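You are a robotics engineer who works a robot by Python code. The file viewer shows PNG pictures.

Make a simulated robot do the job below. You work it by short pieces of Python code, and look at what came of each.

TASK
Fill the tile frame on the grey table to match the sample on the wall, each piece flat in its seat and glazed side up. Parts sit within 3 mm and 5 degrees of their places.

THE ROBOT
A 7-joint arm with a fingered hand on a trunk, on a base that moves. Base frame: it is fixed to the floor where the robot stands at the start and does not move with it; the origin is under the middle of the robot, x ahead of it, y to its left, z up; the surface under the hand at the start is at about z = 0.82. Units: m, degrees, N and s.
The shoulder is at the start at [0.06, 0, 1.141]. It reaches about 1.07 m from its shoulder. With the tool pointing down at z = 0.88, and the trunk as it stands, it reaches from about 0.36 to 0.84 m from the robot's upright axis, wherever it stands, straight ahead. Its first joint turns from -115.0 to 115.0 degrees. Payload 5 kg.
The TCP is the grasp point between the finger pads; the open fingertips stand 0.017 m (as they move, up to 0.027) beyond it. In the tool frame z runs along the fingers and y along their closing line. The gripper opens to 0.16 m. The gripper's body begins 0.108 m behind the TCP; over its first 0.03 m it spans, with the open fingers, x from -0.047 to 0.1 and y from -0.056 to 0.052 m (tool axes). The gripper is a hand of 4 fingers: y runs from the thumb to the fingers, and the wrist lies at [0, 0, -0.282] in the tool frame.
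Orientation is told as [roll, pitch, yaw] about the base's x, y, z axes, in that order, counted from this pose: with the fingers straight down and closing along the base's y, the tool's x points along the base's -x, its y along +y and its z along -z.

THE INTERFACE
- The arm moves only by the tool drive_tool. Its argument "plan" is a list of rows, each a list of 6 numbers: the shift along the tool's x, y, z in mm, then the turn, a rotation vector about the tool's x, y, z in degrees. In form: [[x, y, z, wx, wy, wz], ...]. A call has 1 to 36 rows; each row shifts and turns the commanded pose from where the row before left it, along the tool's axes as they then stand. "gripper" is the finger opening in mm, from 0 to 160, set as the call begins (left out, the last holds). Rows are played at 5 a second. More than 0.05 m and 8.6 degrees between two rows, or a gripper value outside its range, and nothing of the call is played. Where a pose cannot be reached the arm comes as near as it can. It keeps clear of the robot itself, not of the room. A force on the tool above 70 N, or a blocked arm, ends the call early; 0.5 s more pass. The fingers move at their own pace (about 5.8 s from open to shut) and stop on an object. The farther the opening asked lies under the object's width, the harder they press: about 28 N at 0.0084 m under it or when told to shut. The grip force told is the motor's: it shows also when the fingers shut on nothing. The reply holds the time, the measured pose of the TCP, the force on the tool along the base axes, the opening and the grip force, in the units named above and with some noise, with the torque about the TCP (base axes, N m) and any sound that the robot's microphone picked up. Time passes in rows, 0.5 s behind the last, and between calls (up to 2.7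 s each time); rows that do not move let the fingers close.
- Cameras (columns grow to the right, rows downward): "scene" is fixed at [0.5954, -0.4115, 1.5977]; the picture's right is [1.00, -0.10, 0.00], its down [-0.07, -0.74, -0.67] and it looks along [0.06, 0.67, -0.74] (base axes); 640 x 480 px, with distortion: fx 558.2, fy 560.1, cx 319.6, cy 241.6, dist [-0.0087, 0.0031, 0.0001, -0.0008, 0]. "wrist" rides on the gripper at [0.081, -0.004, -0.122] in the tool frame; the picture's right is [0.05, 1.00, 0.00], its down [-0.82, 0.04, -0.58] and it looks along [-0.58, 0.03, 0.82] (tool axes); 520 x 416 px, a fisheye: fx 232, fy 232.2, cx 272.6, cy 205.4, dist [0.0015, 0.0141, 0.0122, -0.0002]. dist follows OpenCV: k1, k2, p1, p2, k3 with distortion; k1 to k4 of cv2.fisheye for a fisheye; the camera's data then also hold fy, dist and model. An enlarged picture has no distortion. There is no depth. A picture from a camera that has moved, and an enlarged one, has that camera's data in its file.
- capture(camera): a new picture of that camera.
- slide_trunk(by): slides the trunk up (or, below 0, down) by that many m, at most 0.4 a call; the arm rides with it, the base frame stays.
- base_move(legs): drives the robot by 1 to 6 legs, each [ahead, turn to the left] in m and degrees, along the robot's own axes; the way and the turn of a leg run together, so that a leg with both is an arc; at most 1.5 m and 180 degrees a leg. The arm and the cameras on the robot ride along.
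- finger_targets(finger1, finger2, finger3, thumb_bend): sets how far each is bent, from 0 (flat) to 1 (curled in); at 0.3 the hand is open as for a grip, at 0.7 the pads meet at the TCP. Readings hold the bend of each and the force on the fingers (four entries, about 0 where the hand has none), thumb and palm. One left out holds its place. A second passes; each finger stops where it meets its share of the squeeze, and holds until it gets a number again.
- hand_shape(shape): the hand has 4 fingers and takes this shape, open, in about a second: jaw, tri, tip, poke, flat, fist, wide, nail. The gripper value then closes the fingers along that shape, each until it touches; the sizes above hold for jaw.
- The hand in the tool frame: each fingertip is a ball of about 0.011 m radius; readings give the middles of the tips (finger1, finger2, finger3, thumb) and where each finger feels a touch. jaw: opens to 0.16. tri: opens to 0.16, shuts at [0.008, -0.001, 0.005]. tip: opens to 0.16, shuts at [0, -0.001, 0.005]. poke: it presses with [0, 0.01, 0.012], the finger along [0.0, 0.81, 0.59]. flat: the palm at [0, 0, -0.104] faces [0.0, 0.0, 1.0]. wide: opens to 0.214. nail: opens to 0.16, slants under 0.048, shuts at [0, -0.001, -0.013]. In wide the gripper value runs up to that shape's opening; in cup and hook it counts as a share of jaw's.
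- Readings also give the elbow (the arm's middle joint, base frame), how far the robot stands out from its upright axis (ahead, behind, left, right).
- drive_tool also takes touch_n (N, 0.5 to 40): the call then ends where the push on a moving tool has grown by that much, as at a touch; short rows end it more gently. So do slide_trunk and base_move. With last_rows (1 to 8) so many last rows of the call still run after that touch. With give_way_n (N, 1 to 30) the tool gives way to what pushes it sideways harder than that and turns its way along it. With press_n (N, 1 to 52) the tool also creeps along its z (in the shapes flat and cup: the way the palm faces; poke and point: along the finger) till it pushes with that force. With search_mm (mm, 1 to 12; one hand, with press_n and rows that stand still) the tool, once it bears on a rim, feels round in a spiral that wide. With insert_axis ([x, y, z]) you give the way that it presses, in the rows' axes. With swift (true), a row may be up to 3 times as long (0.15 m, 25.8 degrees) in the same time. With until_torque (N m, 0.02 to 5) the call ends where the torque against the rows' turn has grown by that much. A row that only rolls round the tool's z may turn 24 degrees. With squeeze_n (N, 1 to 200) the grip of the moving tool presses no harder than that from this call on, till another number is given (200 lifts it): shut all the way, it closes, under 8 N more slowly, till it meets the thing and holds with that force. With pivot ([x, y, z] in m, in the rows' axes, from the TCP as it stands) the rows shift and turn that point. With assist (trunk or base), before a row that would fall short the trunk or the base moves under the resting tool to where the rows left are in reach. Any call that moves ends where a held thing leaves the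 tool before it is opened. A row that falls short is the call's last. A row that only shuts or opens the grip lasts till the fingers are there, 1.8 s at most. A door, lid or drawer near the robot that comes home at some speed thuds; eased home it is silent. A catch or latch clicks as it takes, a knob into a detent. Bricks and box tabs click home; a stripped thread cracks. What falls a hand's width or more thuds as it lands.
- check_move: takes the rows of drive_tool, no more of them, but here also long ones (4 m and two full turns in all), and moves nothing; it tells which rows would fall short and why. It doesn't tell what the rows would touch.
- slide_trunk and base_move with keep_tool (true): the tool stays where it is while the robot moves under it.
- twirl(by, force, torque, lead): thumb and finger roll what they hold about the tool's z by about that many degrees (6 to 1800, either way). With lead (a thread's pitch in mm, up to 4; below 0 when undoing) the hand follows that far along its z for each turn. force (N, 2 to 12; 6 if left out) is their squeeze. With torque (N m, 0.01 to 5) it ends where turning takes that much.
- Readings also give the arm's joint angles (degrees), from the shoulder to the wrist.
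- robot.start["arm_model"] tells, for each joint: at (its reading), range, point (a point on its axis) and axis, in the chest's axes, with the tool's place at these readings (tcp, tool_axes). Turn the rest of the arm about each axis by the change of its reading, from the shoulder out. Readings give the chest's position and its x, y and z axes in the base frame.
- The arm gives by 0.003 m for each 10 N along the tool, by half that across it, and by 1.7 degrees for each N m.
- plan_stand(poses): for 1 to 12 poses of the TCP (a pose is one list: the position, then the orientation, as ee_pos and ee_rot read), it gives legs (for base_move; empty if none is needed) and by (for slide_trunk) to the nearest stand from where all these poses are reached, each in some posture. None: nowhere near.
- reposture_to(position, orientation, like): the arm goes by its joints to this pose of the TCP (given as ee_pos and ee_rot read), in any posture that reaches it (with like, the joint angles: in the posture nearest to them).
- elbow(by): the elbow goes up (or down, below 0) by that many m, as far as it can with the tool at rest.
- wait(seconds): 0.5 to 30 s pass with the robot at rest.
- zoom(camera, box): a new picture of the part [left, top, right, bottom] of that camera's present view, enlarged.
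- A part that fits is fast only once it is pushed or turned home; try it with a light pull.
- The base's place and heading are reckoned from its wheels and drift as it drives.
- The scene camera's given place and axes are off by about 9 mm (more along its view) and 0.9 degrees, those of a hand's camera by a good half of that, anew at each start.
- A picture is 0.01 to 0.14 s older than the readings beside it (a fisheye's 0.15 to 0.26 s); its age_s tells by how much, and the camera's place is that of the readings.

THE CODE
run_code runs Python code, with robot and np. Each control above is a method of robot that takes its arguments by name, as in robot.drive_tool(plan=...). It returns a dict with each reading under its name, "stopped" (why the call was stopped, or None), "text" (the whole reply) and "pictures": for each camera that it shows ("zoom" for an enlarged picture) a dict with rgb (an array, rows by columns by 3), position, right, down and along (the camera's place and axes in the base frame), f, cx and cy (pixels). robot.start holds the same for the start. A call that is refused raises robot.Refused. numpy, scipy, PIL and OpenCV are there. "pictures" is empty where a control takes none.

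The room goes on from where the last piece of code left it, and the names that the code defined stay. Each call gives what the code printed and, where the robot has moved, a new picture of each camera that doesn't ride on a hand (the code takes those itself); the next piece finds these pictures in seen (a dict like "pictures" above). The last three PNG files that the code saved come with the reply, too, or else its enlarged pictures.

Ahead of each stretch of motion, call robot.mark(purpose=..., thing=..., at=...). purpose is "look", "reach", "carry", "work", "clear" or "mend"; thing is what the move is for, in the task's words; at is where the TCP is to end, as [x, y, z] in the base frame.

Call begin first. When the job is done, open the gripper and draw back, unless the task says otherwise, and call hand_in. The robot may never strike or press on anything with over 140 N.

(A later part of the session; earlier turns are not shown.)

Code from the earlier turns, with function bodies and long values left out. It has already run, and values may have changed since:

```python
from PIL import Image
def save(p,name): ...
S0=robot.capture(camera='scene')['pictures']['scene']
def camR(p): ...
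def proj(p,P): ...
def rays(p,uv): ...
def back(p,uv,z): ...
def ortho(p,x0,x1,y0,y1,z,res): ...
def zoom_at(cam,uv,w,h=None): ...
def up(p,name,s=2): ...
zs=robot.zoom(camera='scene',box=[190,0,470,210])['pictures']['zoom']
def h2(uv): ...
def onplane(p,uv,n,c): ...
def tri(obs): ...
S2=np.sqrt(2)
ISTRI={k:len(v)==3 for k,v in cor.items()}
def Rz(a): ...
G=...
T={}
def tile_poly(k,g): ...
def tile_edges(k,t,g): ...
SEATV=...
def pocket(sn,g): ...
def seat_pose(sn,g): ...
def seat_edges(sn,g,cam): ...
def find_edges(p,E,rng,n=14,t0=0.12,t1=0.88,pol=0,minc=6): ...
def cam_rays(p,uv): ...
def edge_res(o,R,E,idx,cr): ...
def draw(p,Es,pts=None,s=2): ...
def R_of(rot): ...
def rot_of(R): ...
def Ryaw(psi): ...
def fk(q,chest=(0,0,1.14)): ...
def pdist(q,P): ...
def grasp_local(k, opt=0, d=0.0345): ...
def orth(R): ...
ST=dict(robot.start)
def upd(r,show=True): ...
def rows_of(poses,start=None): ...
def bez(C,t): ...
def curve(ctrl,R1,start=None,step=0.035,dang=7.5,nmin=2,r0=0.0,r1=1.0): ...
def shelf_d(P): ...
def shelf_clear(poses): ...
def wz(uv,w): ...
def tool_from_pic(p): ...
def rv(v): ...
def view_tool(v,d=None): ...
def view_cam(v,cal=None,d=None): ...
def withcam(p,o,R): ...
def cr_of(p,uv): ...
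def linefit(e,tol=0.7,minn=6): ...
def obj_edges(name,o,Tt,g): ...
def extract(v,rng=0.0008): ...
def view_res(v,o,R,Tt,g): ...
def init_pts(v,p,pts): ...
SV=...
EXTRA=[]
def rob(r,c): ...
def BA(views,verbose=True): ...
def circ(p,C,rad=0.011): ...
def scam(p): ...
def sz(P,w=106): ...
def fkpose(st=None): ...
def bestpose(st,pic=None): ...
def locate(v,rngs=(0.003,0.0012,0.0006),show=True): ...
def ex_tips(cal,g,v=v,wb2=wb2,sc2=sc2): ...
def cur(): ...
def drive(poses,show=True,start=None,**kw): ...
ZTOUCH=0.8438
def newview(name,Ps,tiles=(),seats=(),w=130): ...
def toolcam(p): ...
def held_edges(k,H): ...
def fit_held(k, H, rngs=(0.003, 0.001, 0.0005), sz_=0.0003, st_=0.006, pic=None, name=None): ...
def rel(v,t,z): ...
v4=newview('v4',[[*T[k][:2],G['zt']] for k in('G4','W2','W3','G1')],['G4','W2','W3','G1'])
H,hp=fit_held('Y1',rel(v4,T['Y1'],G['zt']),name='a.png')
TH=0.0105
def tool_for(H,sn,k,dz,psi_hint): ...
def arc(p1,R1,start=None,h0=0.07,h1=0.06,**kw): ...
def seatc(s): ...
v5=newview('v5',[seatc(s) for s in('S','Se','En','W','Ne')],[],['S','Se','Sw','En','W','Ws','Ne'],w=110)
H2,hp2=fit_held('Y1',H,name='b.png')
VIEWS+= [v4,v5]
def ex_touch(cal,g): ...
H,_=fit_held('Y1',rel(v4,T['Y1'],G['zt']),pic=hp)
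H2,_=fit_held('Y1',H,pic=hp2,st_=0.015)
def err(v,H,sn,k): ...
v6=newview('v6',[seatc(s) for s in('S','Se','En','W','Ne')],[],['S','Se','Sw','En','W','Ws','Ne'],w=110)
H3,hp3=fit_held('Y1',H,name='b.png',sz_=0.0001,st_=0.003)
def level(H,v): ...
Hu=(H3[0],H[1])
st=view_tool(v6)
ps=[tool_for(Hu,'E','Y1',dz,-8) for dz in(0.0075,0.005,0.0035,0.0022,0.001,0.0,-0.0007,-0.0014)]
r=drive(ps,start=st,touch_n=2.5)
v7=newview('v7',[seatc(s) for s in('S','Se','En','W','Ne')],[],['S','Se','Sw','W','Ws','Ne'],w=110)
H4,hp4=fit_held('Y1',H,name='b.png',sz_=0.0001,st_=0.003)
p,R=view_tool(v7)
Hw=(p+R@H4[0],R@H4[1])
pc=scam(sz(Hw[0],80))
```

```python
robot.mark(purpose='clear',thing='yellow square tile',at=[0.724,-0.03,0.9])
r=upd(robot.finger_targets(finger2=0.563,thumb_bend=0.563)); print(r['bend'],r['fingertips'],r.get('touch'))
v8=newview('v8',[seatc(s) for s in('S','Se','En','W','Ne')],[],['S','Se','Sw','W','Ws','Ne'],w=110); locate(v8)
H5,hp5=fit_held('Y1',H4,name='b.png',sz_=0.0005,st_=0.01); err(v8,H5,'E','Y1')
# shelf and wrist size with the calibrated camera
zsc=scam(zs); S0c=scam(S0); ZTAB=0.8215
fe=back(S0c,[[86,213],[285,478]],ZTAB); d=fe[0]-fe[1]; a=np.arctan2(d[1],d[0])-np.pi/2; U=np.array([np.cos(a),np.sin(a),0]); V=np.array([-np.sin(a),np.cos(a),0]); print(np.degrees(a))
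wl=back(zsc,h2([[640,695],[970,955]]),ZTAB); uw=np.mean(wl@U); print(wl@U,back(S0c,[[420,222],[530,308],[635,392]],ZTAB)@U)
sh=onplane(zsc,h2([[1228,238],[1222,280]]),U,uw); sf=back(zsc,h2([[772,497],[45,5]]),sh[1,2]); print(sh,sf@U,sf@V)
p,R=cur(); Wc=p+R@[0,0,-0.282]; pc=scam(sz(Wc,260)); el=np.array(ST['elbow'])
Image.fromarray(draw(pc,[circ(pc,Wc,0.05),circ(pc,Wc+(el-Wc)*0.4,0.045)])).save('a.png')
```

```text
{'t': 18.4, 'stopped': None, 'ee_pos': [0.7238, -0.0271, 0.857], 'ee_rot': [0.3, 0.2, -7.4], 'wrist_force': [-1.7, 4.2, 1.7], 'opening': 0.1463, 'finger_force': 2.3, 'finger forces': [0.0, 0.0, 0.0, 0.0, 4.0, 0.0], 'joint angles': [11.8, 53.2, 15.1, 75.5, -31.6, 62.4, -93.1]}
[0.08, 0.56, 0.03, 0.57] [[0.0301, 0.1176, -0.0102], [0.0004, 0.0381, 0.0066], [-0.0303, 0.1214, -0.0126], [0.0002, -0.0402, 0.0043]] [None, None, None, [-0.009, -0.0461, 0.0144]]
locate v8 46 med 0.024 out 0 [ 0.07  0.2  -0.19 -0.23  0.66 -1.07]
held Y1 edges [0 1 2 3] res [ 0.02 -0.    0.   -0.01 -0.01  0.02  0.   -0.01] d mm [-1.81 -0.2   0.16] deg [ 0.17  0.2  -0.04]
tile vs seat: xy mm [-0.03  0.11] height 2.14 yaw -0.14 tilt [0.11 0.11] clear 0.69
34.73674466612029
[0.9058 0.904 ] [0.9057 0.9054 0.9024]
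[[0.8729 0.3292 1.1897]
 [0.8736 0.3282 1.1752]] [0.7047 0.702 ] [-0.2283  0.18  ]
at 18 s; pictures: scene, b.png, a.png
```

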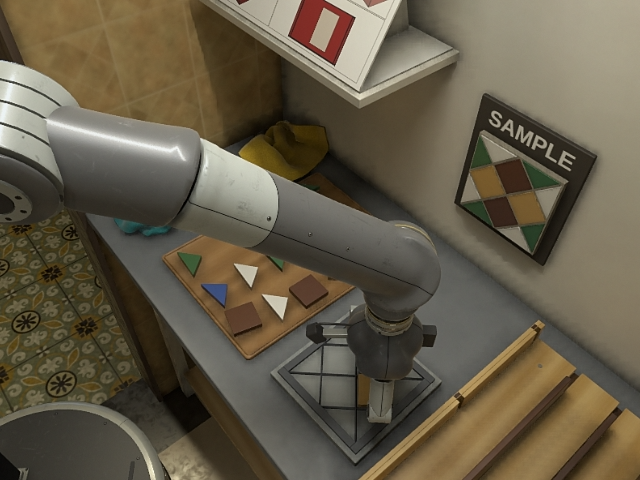

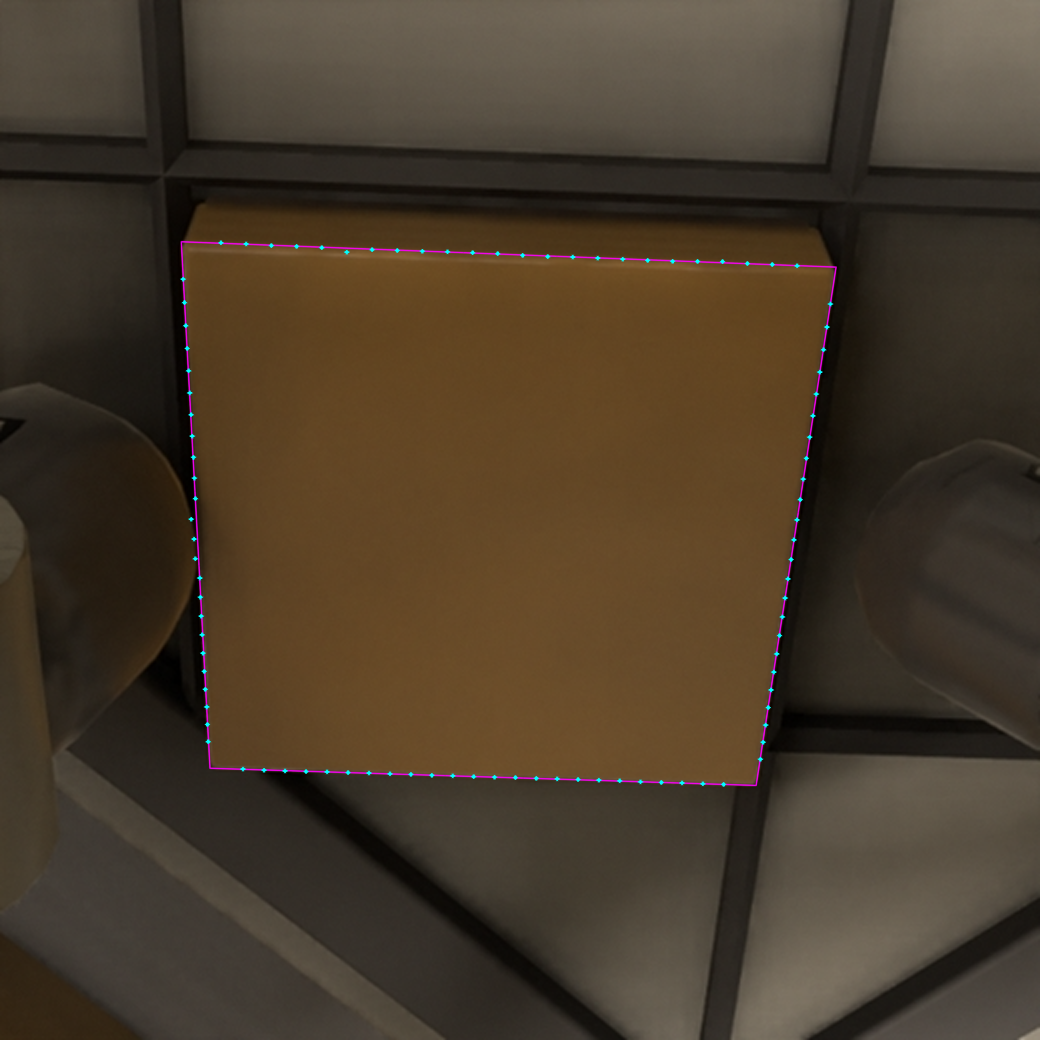

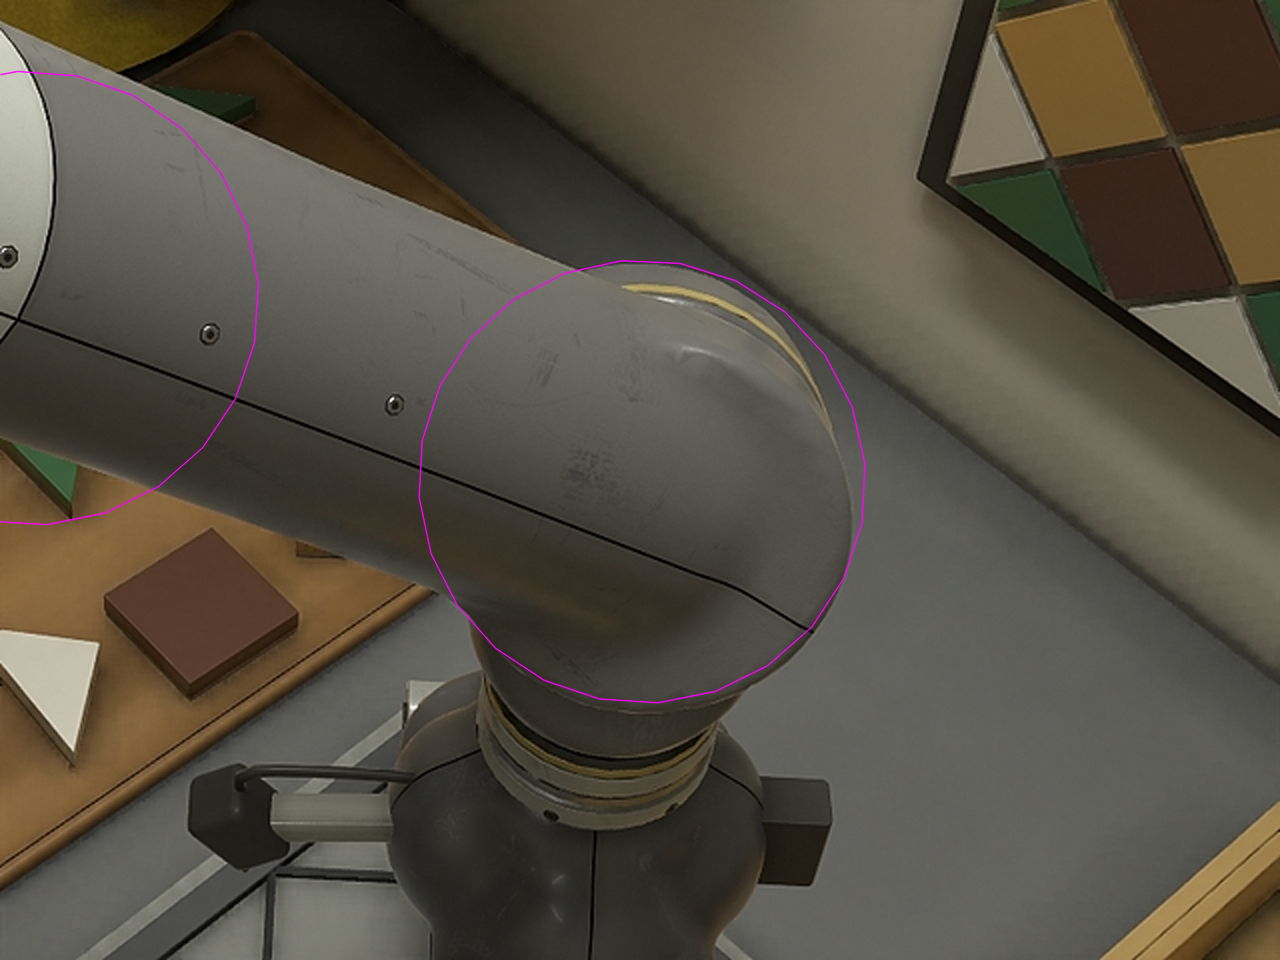

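```python
TH=0.0118
def shelf_d(P):
    q=np.array([P@U,P@V,P[2]]); lo=np.array([0.703,-0.229,1.175]); hi=np.array([0.9,0.3,1.5]); return np.linalg.norm(q-np.clip(q,lo,hi))
ONB=[k for k in T if k!='Y1']; PLACED={'E':'Y1'}
PIV=np.array([0,0,0.0055])
def grasp_pose(k,side,psi_hint,d=0.035,hb=0.0025,lean=0,roll=0,shift=0):
    if ISTRI[k]:
        r=G['r']; C=np.array([-r,side*r*(1+S2)]); b=-C/np.linalg.norm(C); h=np.radians(22.5)
        c=C+b*(d*np.cos(h)-0.011*np.sin(h)); a=side*22.5; gap=2*(d*np.sin(h)+0.011*np.cos(h))-0.022; per=180
    else: c=np.zeros(2); a=0; gap=2*G['s']; per=90
    psi=a+np.degrees(T[k][2])-90; psi=psi_hint+(psi-psi_hint+per/2)%per-per/2
    R=Ryaw(psi)@rv([np.radians(roll),0,0])@rv([0,np.radians(lean),0]); c=Rz(T[k][2])[:2,:2]@c+T[k][:2]
    return np.array([*c,ZTOUCH+hb-PIV[2]])-R@PIV+Ryaw(psi)@[0,shift,0],R,gap
def tip_clear(p,R,gap,k,where='board'):
    tips=dict(f2=([0,gap/2+.011,.006],.011),th=([0,-gap/2-.013,.004],.013),f1=([.03,.12,-.012],.012),f3=([-.03,.12,-.012],.012),f1s=([.03,.1,.002],.012),f3s=([-.03,.1,.002],.012))
    polys={j:(tile_edges(j,T[j],G)[:,0,:2],G['zt']) for j in ONB if j!=k}
    polys.update({s:(tile_edges(j,seat_pose(s,G)[0],G)[:,0,:2],G['fz']+TH) for s,j in PLACED.items()})
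    for i in range(4): polys['rim%d'%i]=((np.array([[.0747,-.087,0],[.087,-.087,0],[.087,.087,0],[.0747,.087,0]])@Rz(G['fa']+i*np.pi/2).T)[:,:2]+[G['fx'],G['fy']],G['fz']+0.005)
    out={}
    for n,(c,rad) in tips.items():
        q=p+R@c; dd=min((round(float(np.hypot(max(pdist(q[:2],P),0),max(q[2]-z,0))-rad)*1000,1),j) for j,(P,z) in polys.items()); out[n]=dd
    return out
pg,Rg,gap=grasp_pose('W3',-1,-84); print(pg,rot_of(Rg),gap,tip_clear(pg,Rg,gap+0.009,'W3'))
st=view_tool(v8); ps=arc(pg+[0,0,0.045],Rg,st,h0=0.06,h1=0.015); print(len(ps),shelf_clear(ps),robot.check_move(plan=rows_of(ps,st))['text'])
robot.mark(purpose='reach',thing='white triangle tile',at=pg.tolist())
r=drive(ps,start=st); print(r['bend'],r['shape'])
pc=scam(sz(seatc('E'),106)); sp=seat_pose('E',G)[0]
Image.fromarray(draw(pc,[tile_edges('Y1',sp,{**G,'zt':G['fz']+TH})]+[seat_edges(s,G,pc['position']) for s in('S','Se','En')])).save('a.png')
```

```text
[0.5347 0.21   0.8463] [  0.       0.     -82.9796] 0.02511318998080459 {'f2': (18.2, 'G4'), 'th': (4.0, 'BL'), 'f1': (17.7, 'W2'), 'f3': (9.9, 'B2'), 'f1s': (-4.5, 'W2'), 'f3s': (-4.7, 'B2')}
16 0.13755426604863066 every row is in reach
fingertips at the last pose, as now bent (base frame): [[0.648, 0.252, 0.902], [0.573, 0.213, 0.886], [0.66, 0.193, 0.905], [0.495, 0.203, 0.887]]
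{'t': 22.0, 'stopped': None, 'ee_pos': [0.535, 0.208, 0.8911], 'ee_rot': [0.2, -0.2, -82.9], 'wrist_force': [-0.3, -0.4, -0.5], 'opening': 0.1542, 'finger_force': 0.1, 'finger forces': [0.1, 0.0, 0.1, 0.0, 0.0, 0.0], 'joint angles': [-22.4, 31.5, 1.7, 108.9, -13.7, 45.8, 6.2]}
[0.01, 0.56, 0.02, 0.56] fingers
at 22 s; pictures: scene, a.png
```

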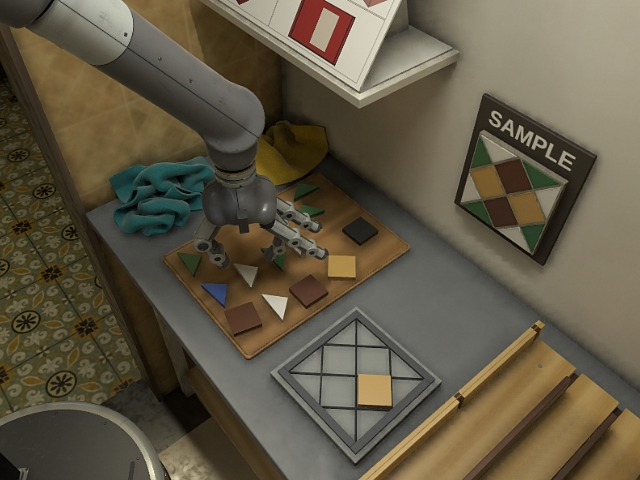

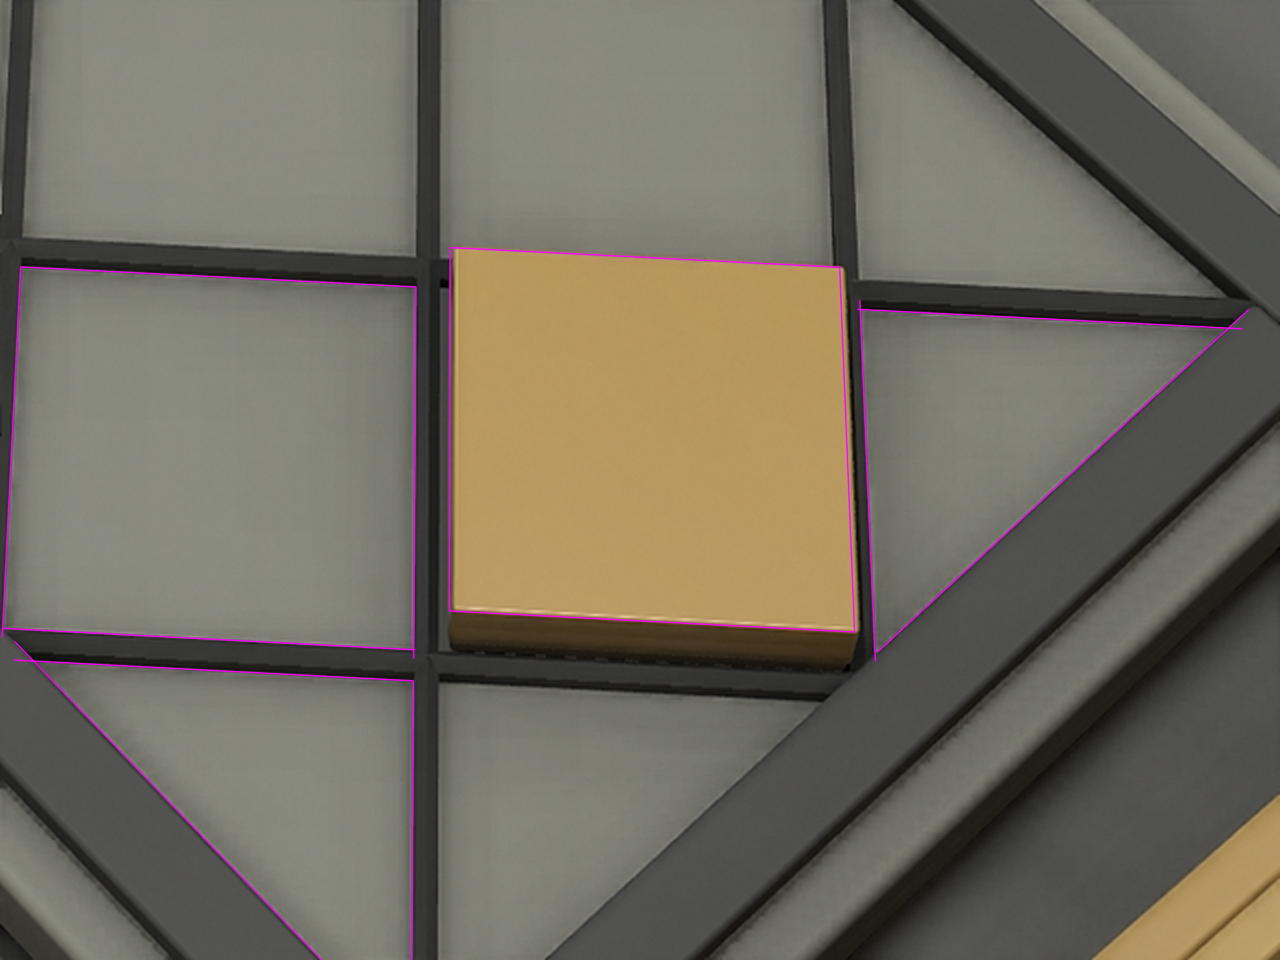

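```python
r=drive(curve([pg+[0,0,0.018]],Rg,nmin=3),gripper=33); print(r['bend'],r['shape'],r['fingertips'])
def tc(k): return [*T[k][:2],G['zt']]
def board_view(name,ks,w=120):
    v=newview(name,[tc(k) for k in ks],ks,w=w); v['pics']=[{**p,'only':[k]} for p,k in zip(v['pics'],ks)]; locate(v); return v
def show(v,name='a.png',extra=()):
    o,R=view_cam(v); pc=withcam(v['full'],o,R); Image.fromarray(draw(pc,[tile_edges(k,T[k],G) for k in ONB]+[seat_edges(s,G,o) for s in SEATV if s not in PLACED]+list(extra))).save(name)
v9=board_view('v9',['W3','Y1','W4','G1','W1','B1'][:1]+['W4','G1','W1','B1']); show(v9); print(view_tool(v9)[0]-pg)
```

```text
{'t': 23.0, 'stopped': None, 'ee_pos': [0.5344, 0.2093, 0.8664], 'ee_rot': [-0.1, 0.0, -82.8], 'wrist_force': [0.1, -0.2, -0.4], 'opening': 0.0363, 'finger_force': 2.2, 'finger forces': [0.1, 0.0, 0.0, 0.0, 0.0, 0.0], 'joint angles': [-22.3, 34.4, 1.9, 108.6, -12.9, 43.1, 6.8]}
[0.04, 0.62, 0.04, 0.6] tip [[0.0293, 0.1201, -0.0113], [0.0005, 0.0271, 0.0054], [-0.0301, 0.1214, -0.0111], [-0.0003, -0.0309, 0.0037]]
locate v9 30 med 0.068 out 0 [-0.12 -0.07 -0.73 -0.97  0.   -0.42]
[-0.0003 -0.0006  0.0185]
at 23 s; pictures: scene, a.png
```

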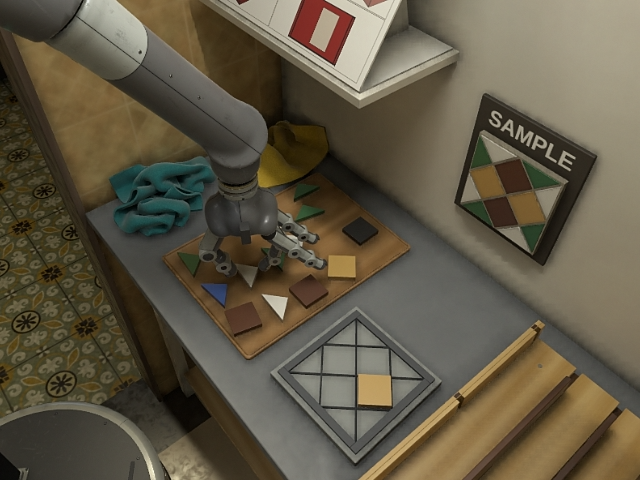

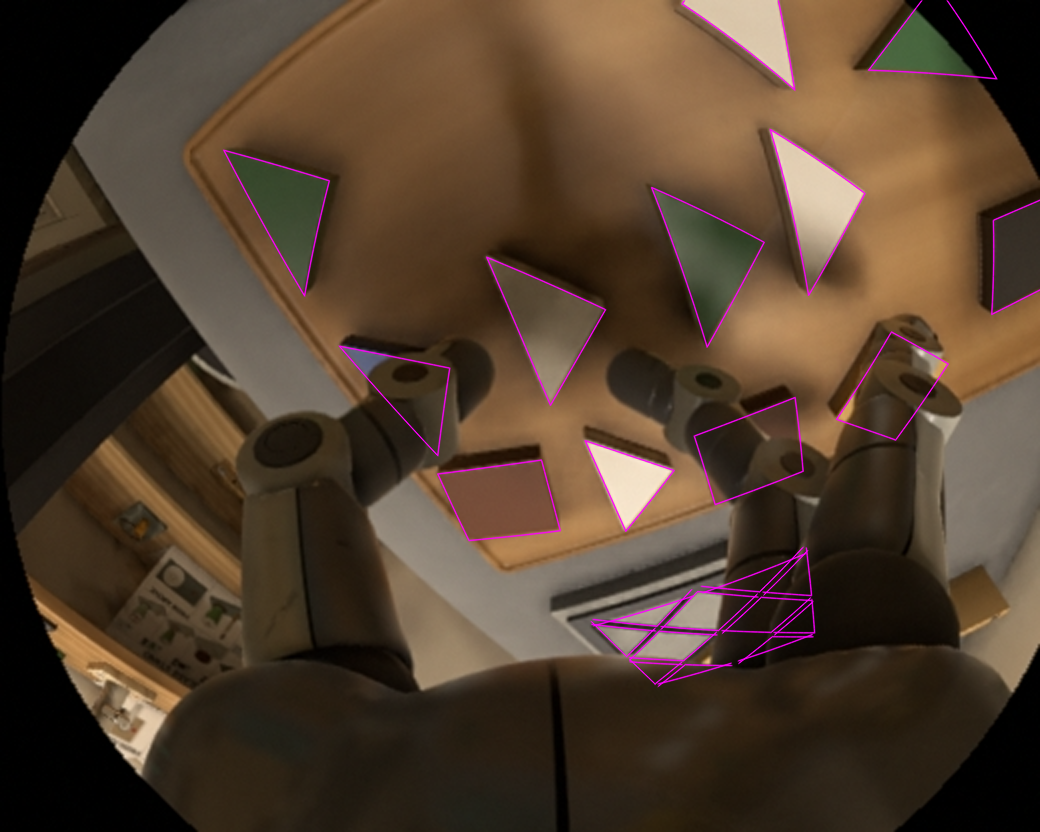

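```python
VIEWS.append(v9)
st=view_tool(v9)
r=drive([(pg+[0,0,z],Rg) for z in(0.012,0.006,0.002,0)],start=st,touch_n=3); print(r['bend'],r['fingertips'],r.get('touch'))
if not r['stopped']:
    r=upd(robot.drive_tool(plan=[[0]*6],gripper=0,squeeze_n=8)); print(r['bend'],r['fingertips'],r.get('touch'))
v10=board_view('v10',['W4','G1','G4','B1']); show(v10); print(view_tool(v10)[0]-pg)
H,hp=fit_held('W3',rel(v10,T['W3'],G['zt']),name='b.png',sz_=0.0002,st_=0.004)
```

```text
{'t': 24.4, 'stopped': None, 'ee_pos': [0.5348, 0.2114, 0.8469], 'ee_rot': [-0.1, 0.1, -83.3], 'wrist_force': [-0.6, 0.4, 0.8], 'opening': 0.0317, 'finger_force': 0.0, 'finger forces': [0.1, 0.1, 0.0, 0.0, 0.0, 0.0], 'joint angles': [-22.5, 36.6, 1.7, 108.4, -12.2, 40.8, 8.1]}
[0.03, 0.62, 0.02, 0.62] [[0.0304, 0.1208, -0.0125], [0.0005, 0.0271, 0.0054], [-0.029, 0.1243, -0.0151], [0.0, -0.0285, 0.0041]] None
{'t': 25.7, 'stopped': None, 'ee_pos': [0.5366, 0.2112, 0.8487], 'ee_rot': [-0.1, 0.1, -83.3], 'wrist_force': [-0.4, -0.7, 2.1], 'opening': 0.0197, 'finger_force': 5.0, 'finger forces': [0.0, 3.6, 0.1, 0.1, 3.8, 0.1], 'joint angles': [-22.5, 36.5, 1.7, 108.4, -12.3, 40.9, 8.1]}
[0.11, 0.67, 0.11, 0.65] [[0.0305, 0.1139, -0.0051], [-0.0002, 0.0181, 0.0053], [-0.0303, 0.1143, -0.0063], [-0.0004, -0.0206, 0.0024]] [None, [0.0031, 0.0109, 0.0095], None, [0.0033, -0.0128, 0.0093]]
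locate v10 26 med 0.053 out 2 [ 0.16  0.58 -0.6   1.01 -0.25  0.75]
[0.0007 0.0007 0.0006]
held W3 edges [0 1 2] res [-0.    0.05  0.07  0.   -0.    0.05] d mm [0.68 1.18 0.18] deg [-0.06 -0.01 -0.01]
at 26 s; pictures: scene, a.png, b.png
```

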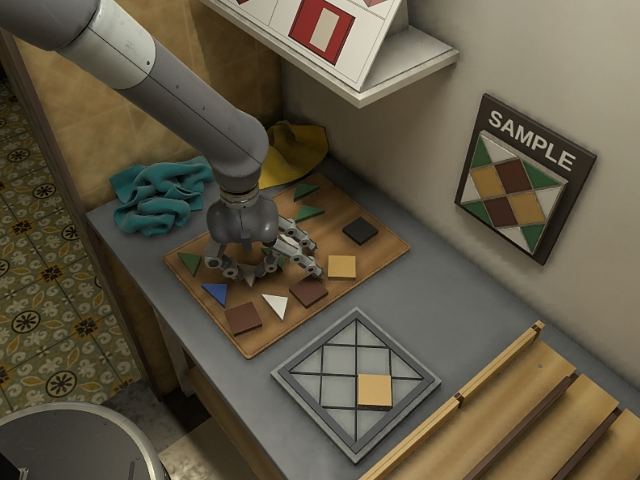

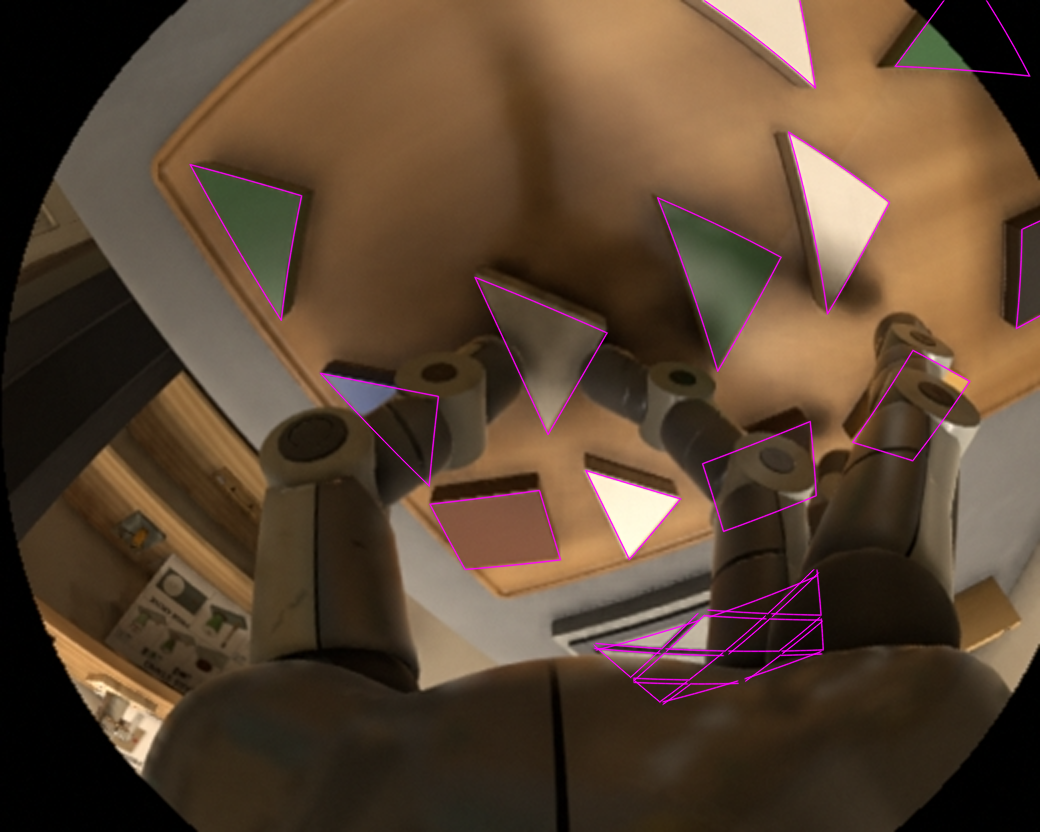

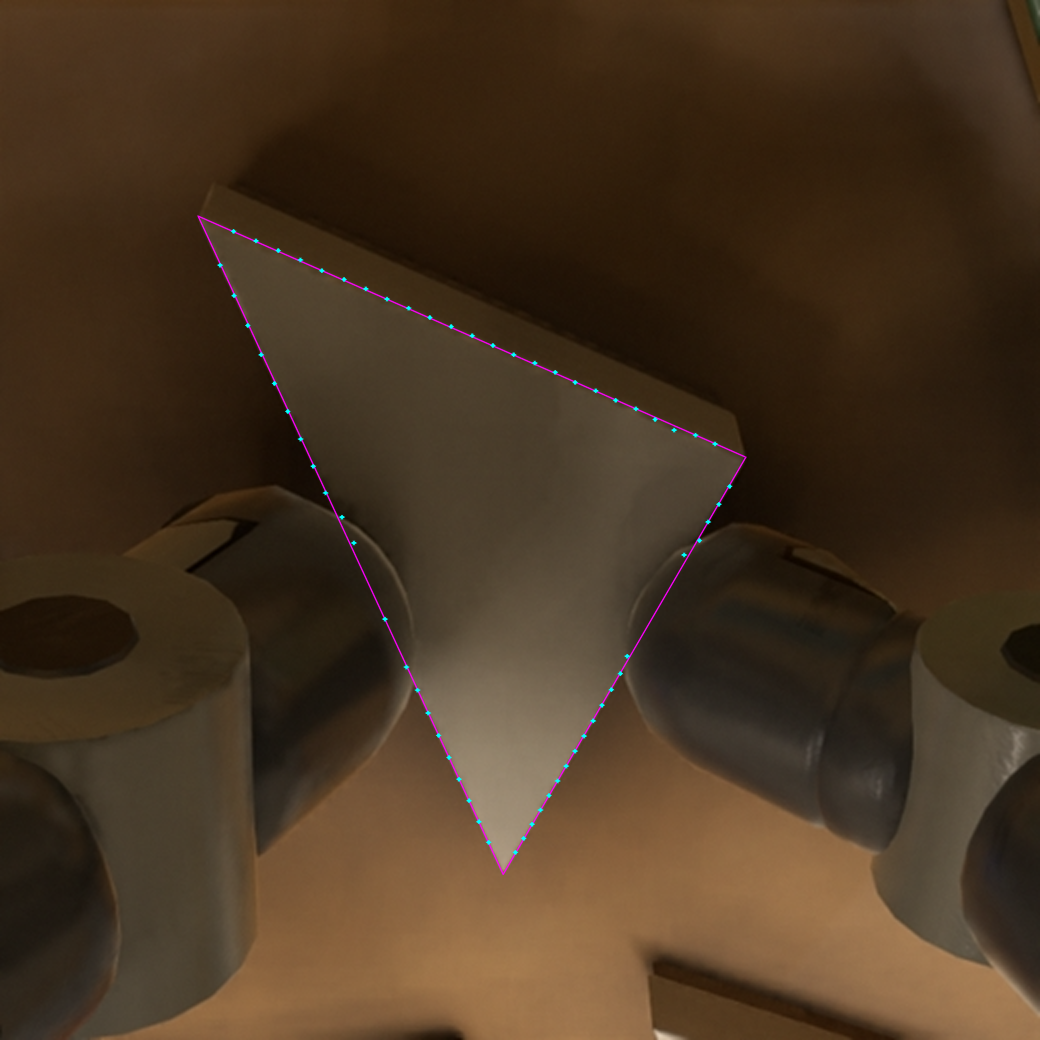

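```python
p1,R1=tool_for(H,'En','W3',0.0,14)
robot.mark(purpose='carry',thing='white triangle tile',at=p1.tolist())
r=upd(robot.drive_tool(plan=[[0,0,-3,0,0,0],[0,0,-5,0,0,0],[0,0,-4,0,0,0]])); print(r['bend'],r['fingertips'],r.get('touch'))
H2,hp2=fit_held('W3',H,name='b.png',sz_=0.001,st_=0.05)
```

```text
{'t': 26.7, 'stopped': 'stopped in row 3: the held thing left the tool; the commanded pose is now the measured one', 'ee_pos': [0.5349, 0.2107, 0.8604], 'ee_rot': [0.0, 0.1, -83.3], 'wrist_force': [0.9, 0.6, 0.0], 'opening': 0.0101, 'finger_force': 0.0, 'finger forces': [0.0, 0.0, 0.1, 0.0, 0.1, 0.0], 'joint angles': [-22.5, 35.2, 1.8, 108.5, -12.6, 42.3, 7.6]}
[0.09, 0.69, 0.09, 0.67] [[0.0302, 0.1171, -0.0089], [0.0005, 0.0137, 0.0063], [-0.0302, 0.1168, -0.0086], [-0.0005, -0.0173, 0.0044]] None
held W3 edges [1] res [-0. -0.] d mm [ 2.45  0.02 -0.04] deg [ 0.03 -0.08  0.53]
at 27 s; pictures: scene, b.png
```

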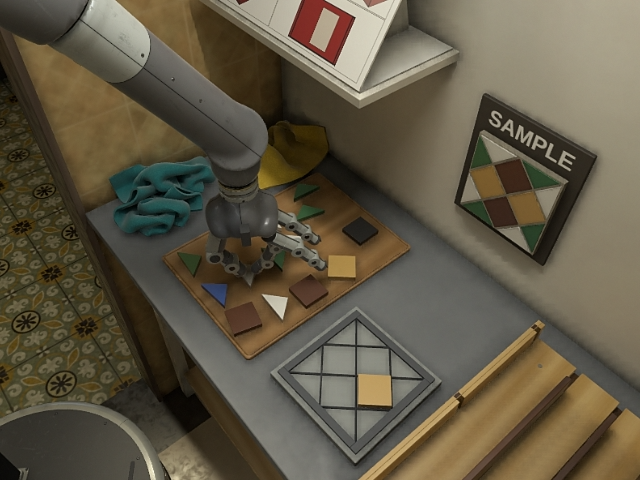

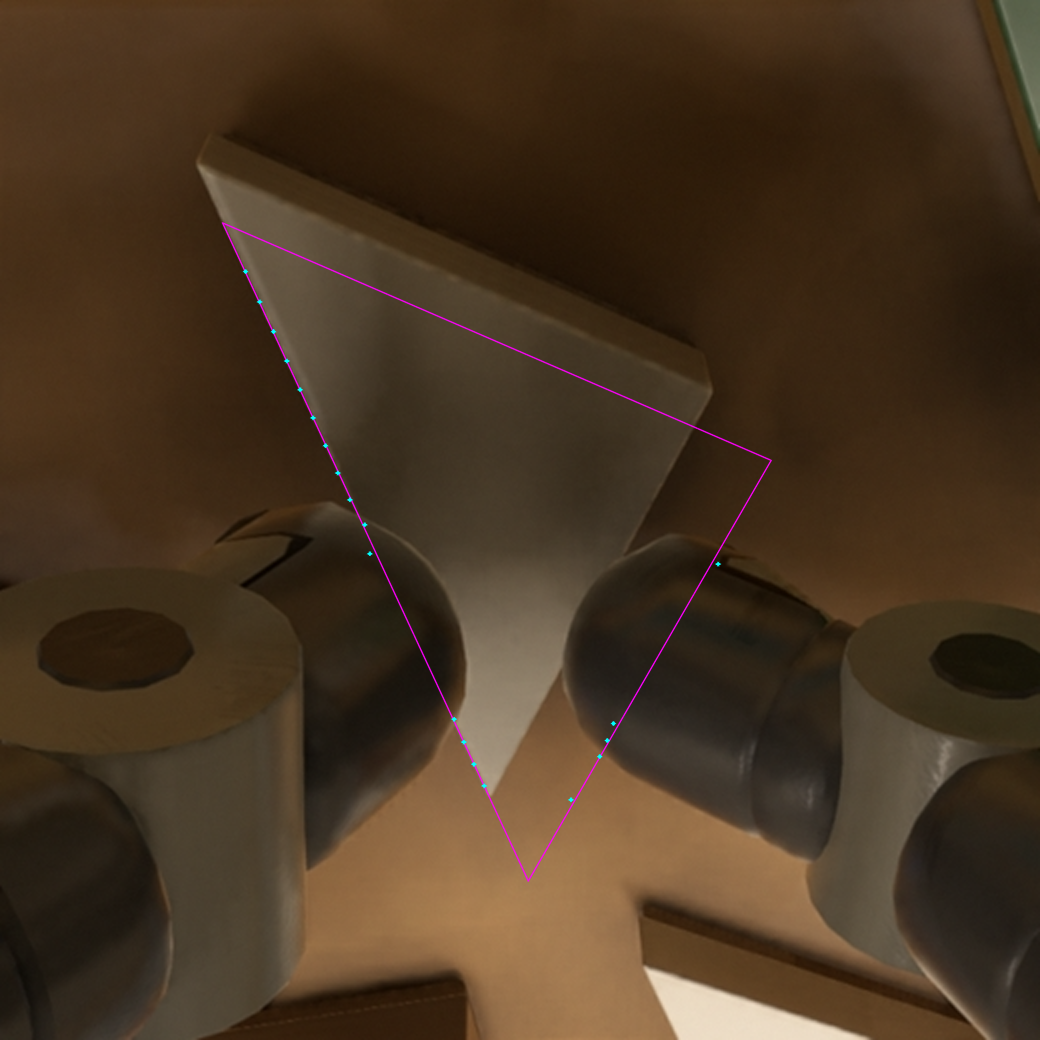

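```python
def refit_tile(k,v,rngs=(0.003,0.001,0.0005),name=None):
    Hh,_=fit_held(k,rel(v,T[k],G['zt']),rngs=rngs,sz_=0.0001,st_=0.002,name=name); p,R=view_tool(v); c=p+R@Hh[0]; Rt=R@Hh[1]
    T[k]=np.array([c[0],c[1],np.arctan2(Rt[1,0],Rt[0,0])])
T0={k:t.copy() for k,t in T.items()}
v11=board_view('v11',['W4','G1','G4','B1']); refit_tile('W3',v11); print(T['W3']-T0['W3'])
pg,Rg,gap=grasp_pose('W3',-1,-84,d=0.0365,hb=0); print(tip_clear(pg,Rg,0.031,'W3'))
robot.mark(purpose='mend',thing='white triangle tile',at=pg.tolist())
st=view_tool(v11)
r=drive([(pg+[0,0,z],Rg) for z in(0.0165,0.016,0.0155,0.015,0.0145,0.012,0.008,0.004,0.002,0.001,0,-0.001,-0.002)],start=st,touch_n=2,gripper=31); print(r['bend'],r['fingertips'],r.get('touch'))
v12=board_view('v12',['W3','W4','G1','G4','B1']); print(view_tool(v12)[0]-pg)
```

```text
locate v11 26 med 0.034 out 0 [ 0.61 -0.04  0.27 -0.18 -1.22 -1.2 ]
held W3 edges [0 1 2] res [0.08 0.05 0.09 0.08 0.01 0.11] d mm [0.03 3.48 0.1 ] deg [-0.03  0.02  0.43]
[-0.0017  0.003   0.0075]
{'f2': (18.2, 'G4'), 'th': (7.1, 'BL'), 'f1': (13.8, 'W2'), 'f3': (8.0, 'B2'), 'f1s': (-7.2, 'W2'), 'f3s': (-7.2, 'B2')}
{'t': 30.1, 'stopped': "stopped in row 13: the force on the tool changed by as much as was asked; the commanded pose now lies on the row's line, as far along as the tool got", 'ee_pos': [0.533, 0.2151, 0.8451], 'ee_rot': [0.0, 0.0, -82.5], 'wrist_force': [0.3, -1.0, 1.1], 'opening': 0.0309, 'finger_force': 0.0, 'finger forces': [0.0, 0.5, 0.0, 0.0, 0.6, 0.1], 'joint angles': [-22.8, 36.8, 1.9, 108.5, -12.3, 40.4, 8.0]}
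[0.02, 0.62, 0.01, 0.62] [[0.0305, 0.1248, -0.0151], [0.0001, 0.0261, 0.0063], [-0.0298, 0.1234, -0.015], [0.0003, -0.0279, 0.0048]] [None, [-0.0001, 0.0239, 0.0186], None, [-0.0012, -0.032, 0.0185]]
locate v12 30 med 0.063 out 0 [ 0.02 -0.24 -0.31 -0.71 -0.02  0.64]
[ 0.0002 -0.0004  0.0003]
at 30 s; pictures: scene, 156_zoom.png, 157_zoom.png, 158_zoom.png
```

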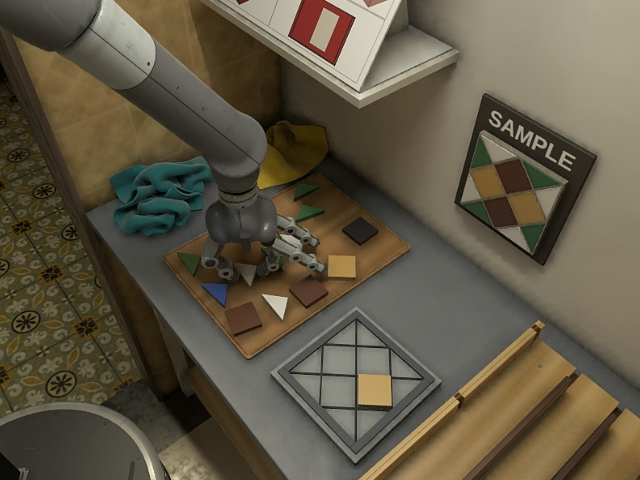

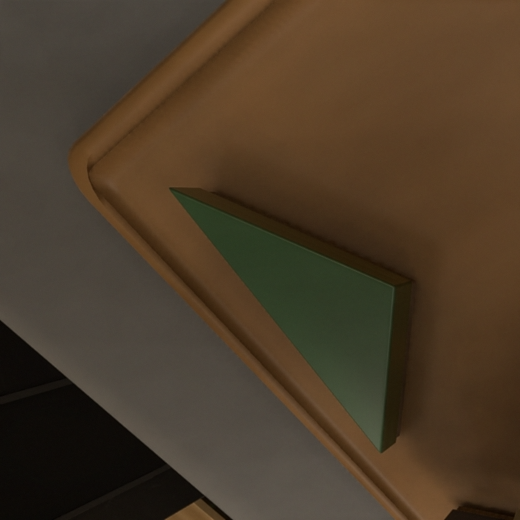

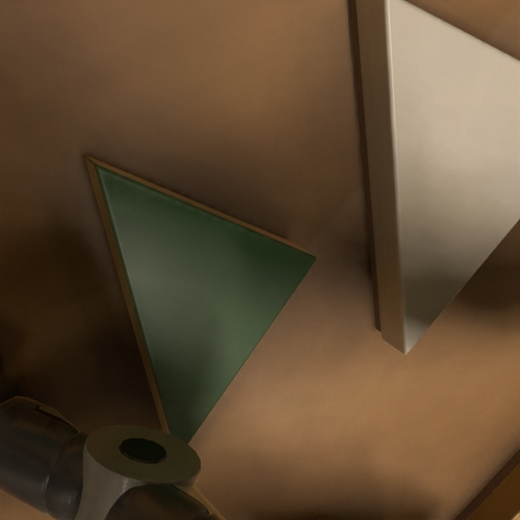

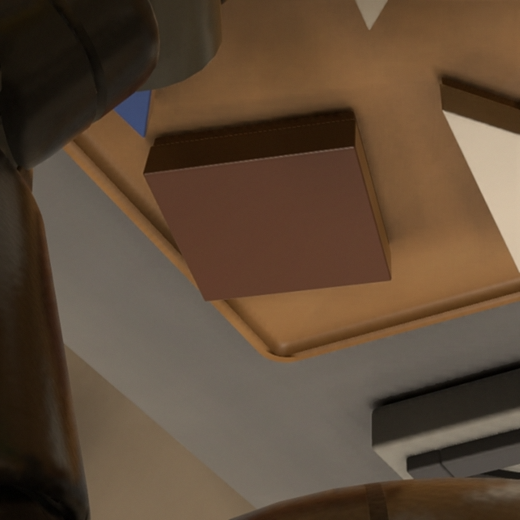

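```python
r=upd(robot.drive_tool(plan=[[0]*6],gripper=0,squeeze_n=4)); print(r['bend'],r['fingertips'],r.get('touch'),r.get('mean force'))
v13=board_view('v13',['W4','G1','G4','B1']); print(view_tool(v13)[0]-pg)
H,hp=fit_held('W3',rel(v13,T['W3'],G['zt']),name='a.png',sz_=0.0002,st_=0.004)
robot.mark(purpose='carry',thing='white triangle tile',at=p1.tolist())
r=upd(robot.drive_tool(plan=[[0,0,-3,0,0,0],[0,0,-5,0,0,0],[0,0,-4,0,0,0]])); print(r['bend'],r['fingertips'],r.get('touch'))
H2,hp2=fit_held('W3',H,name='b.png',sz_=0.001,st_=0.05)
```

```text
{'t': 31.2, 'stopped': None, 'ee_pos': [0.533, 0.2151, 0.8452], 'ee_rot': [0.0, 0.0, -82.5], 'wrist_force': [-0.2, -0.8, 1.1], 'opening': 0.0215, 'finger_force': 3.2, 'finger forces': [0.0, 3.1, 0.1, 0.0, 3.6, 0.0], 'joint angles': [-22.8, 36.8, 1.9, 108.5, -12.3, 40.4, 8.0]}
[0.09, 0.65, 0.09, 0.64] [[0.0303, 0.117, -0.008], [0.0002, 0.0219, 0.0062], [-0.0302, 0.116, -0.0083], [-0.0002, -0.0235, 0.0037]] [None, [0.0031, 0.0129, 0.0071], None, [0.002, -0.0167, 0.0088]] [0.11, -0.14, 1.15]
locate v13 26 med 0.047 out 0 [ 0.09 -0.24 -0.21 -0.64  0.33  0.21]
[ 0.0002 -0.0004  0.0004]
held W3 edges [0 1 2] res [-0.03  0.08  0.07 -0.01  0.01  0.04] d mm [-0.35  0.39  0.18] deg [-0.11 -0.04 -0.41]
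{'t': 32.3, 'stopped': 'stopped in row 3: the held thing left the tool; the commanded pose is now the measured one', 'ee_pos': [0.5321, 0.2158, 0.8569], 'ee_rot': [0.1, 0.0, -82.5], 'wrist_force': [0.5, -0.6, 0.0], 'opening': 0.01, 'finger_force': 0.0, 'finger forces': [0.1, 0.1, 0.1, 0.0, 0.0, 0.1], 'joint angles': [-22.9, 35.4, 1.9, 108.7, -12.6, 41.8, 7.7]}
[0.08, 0.68, 0.08, 0.67] [[0.029, 0.1175, -0.0083], [-0.0002, 0.0139, 0.0057], [-0.03, 0.1176, -0.0093], [0.0, -0.0188, 0.0037]] None
held W3 edges [] res [] d mm [0. 0. 0.] deg [0. 0. 0.]
at 32 s; pictures: scene, a.png, b.png
```

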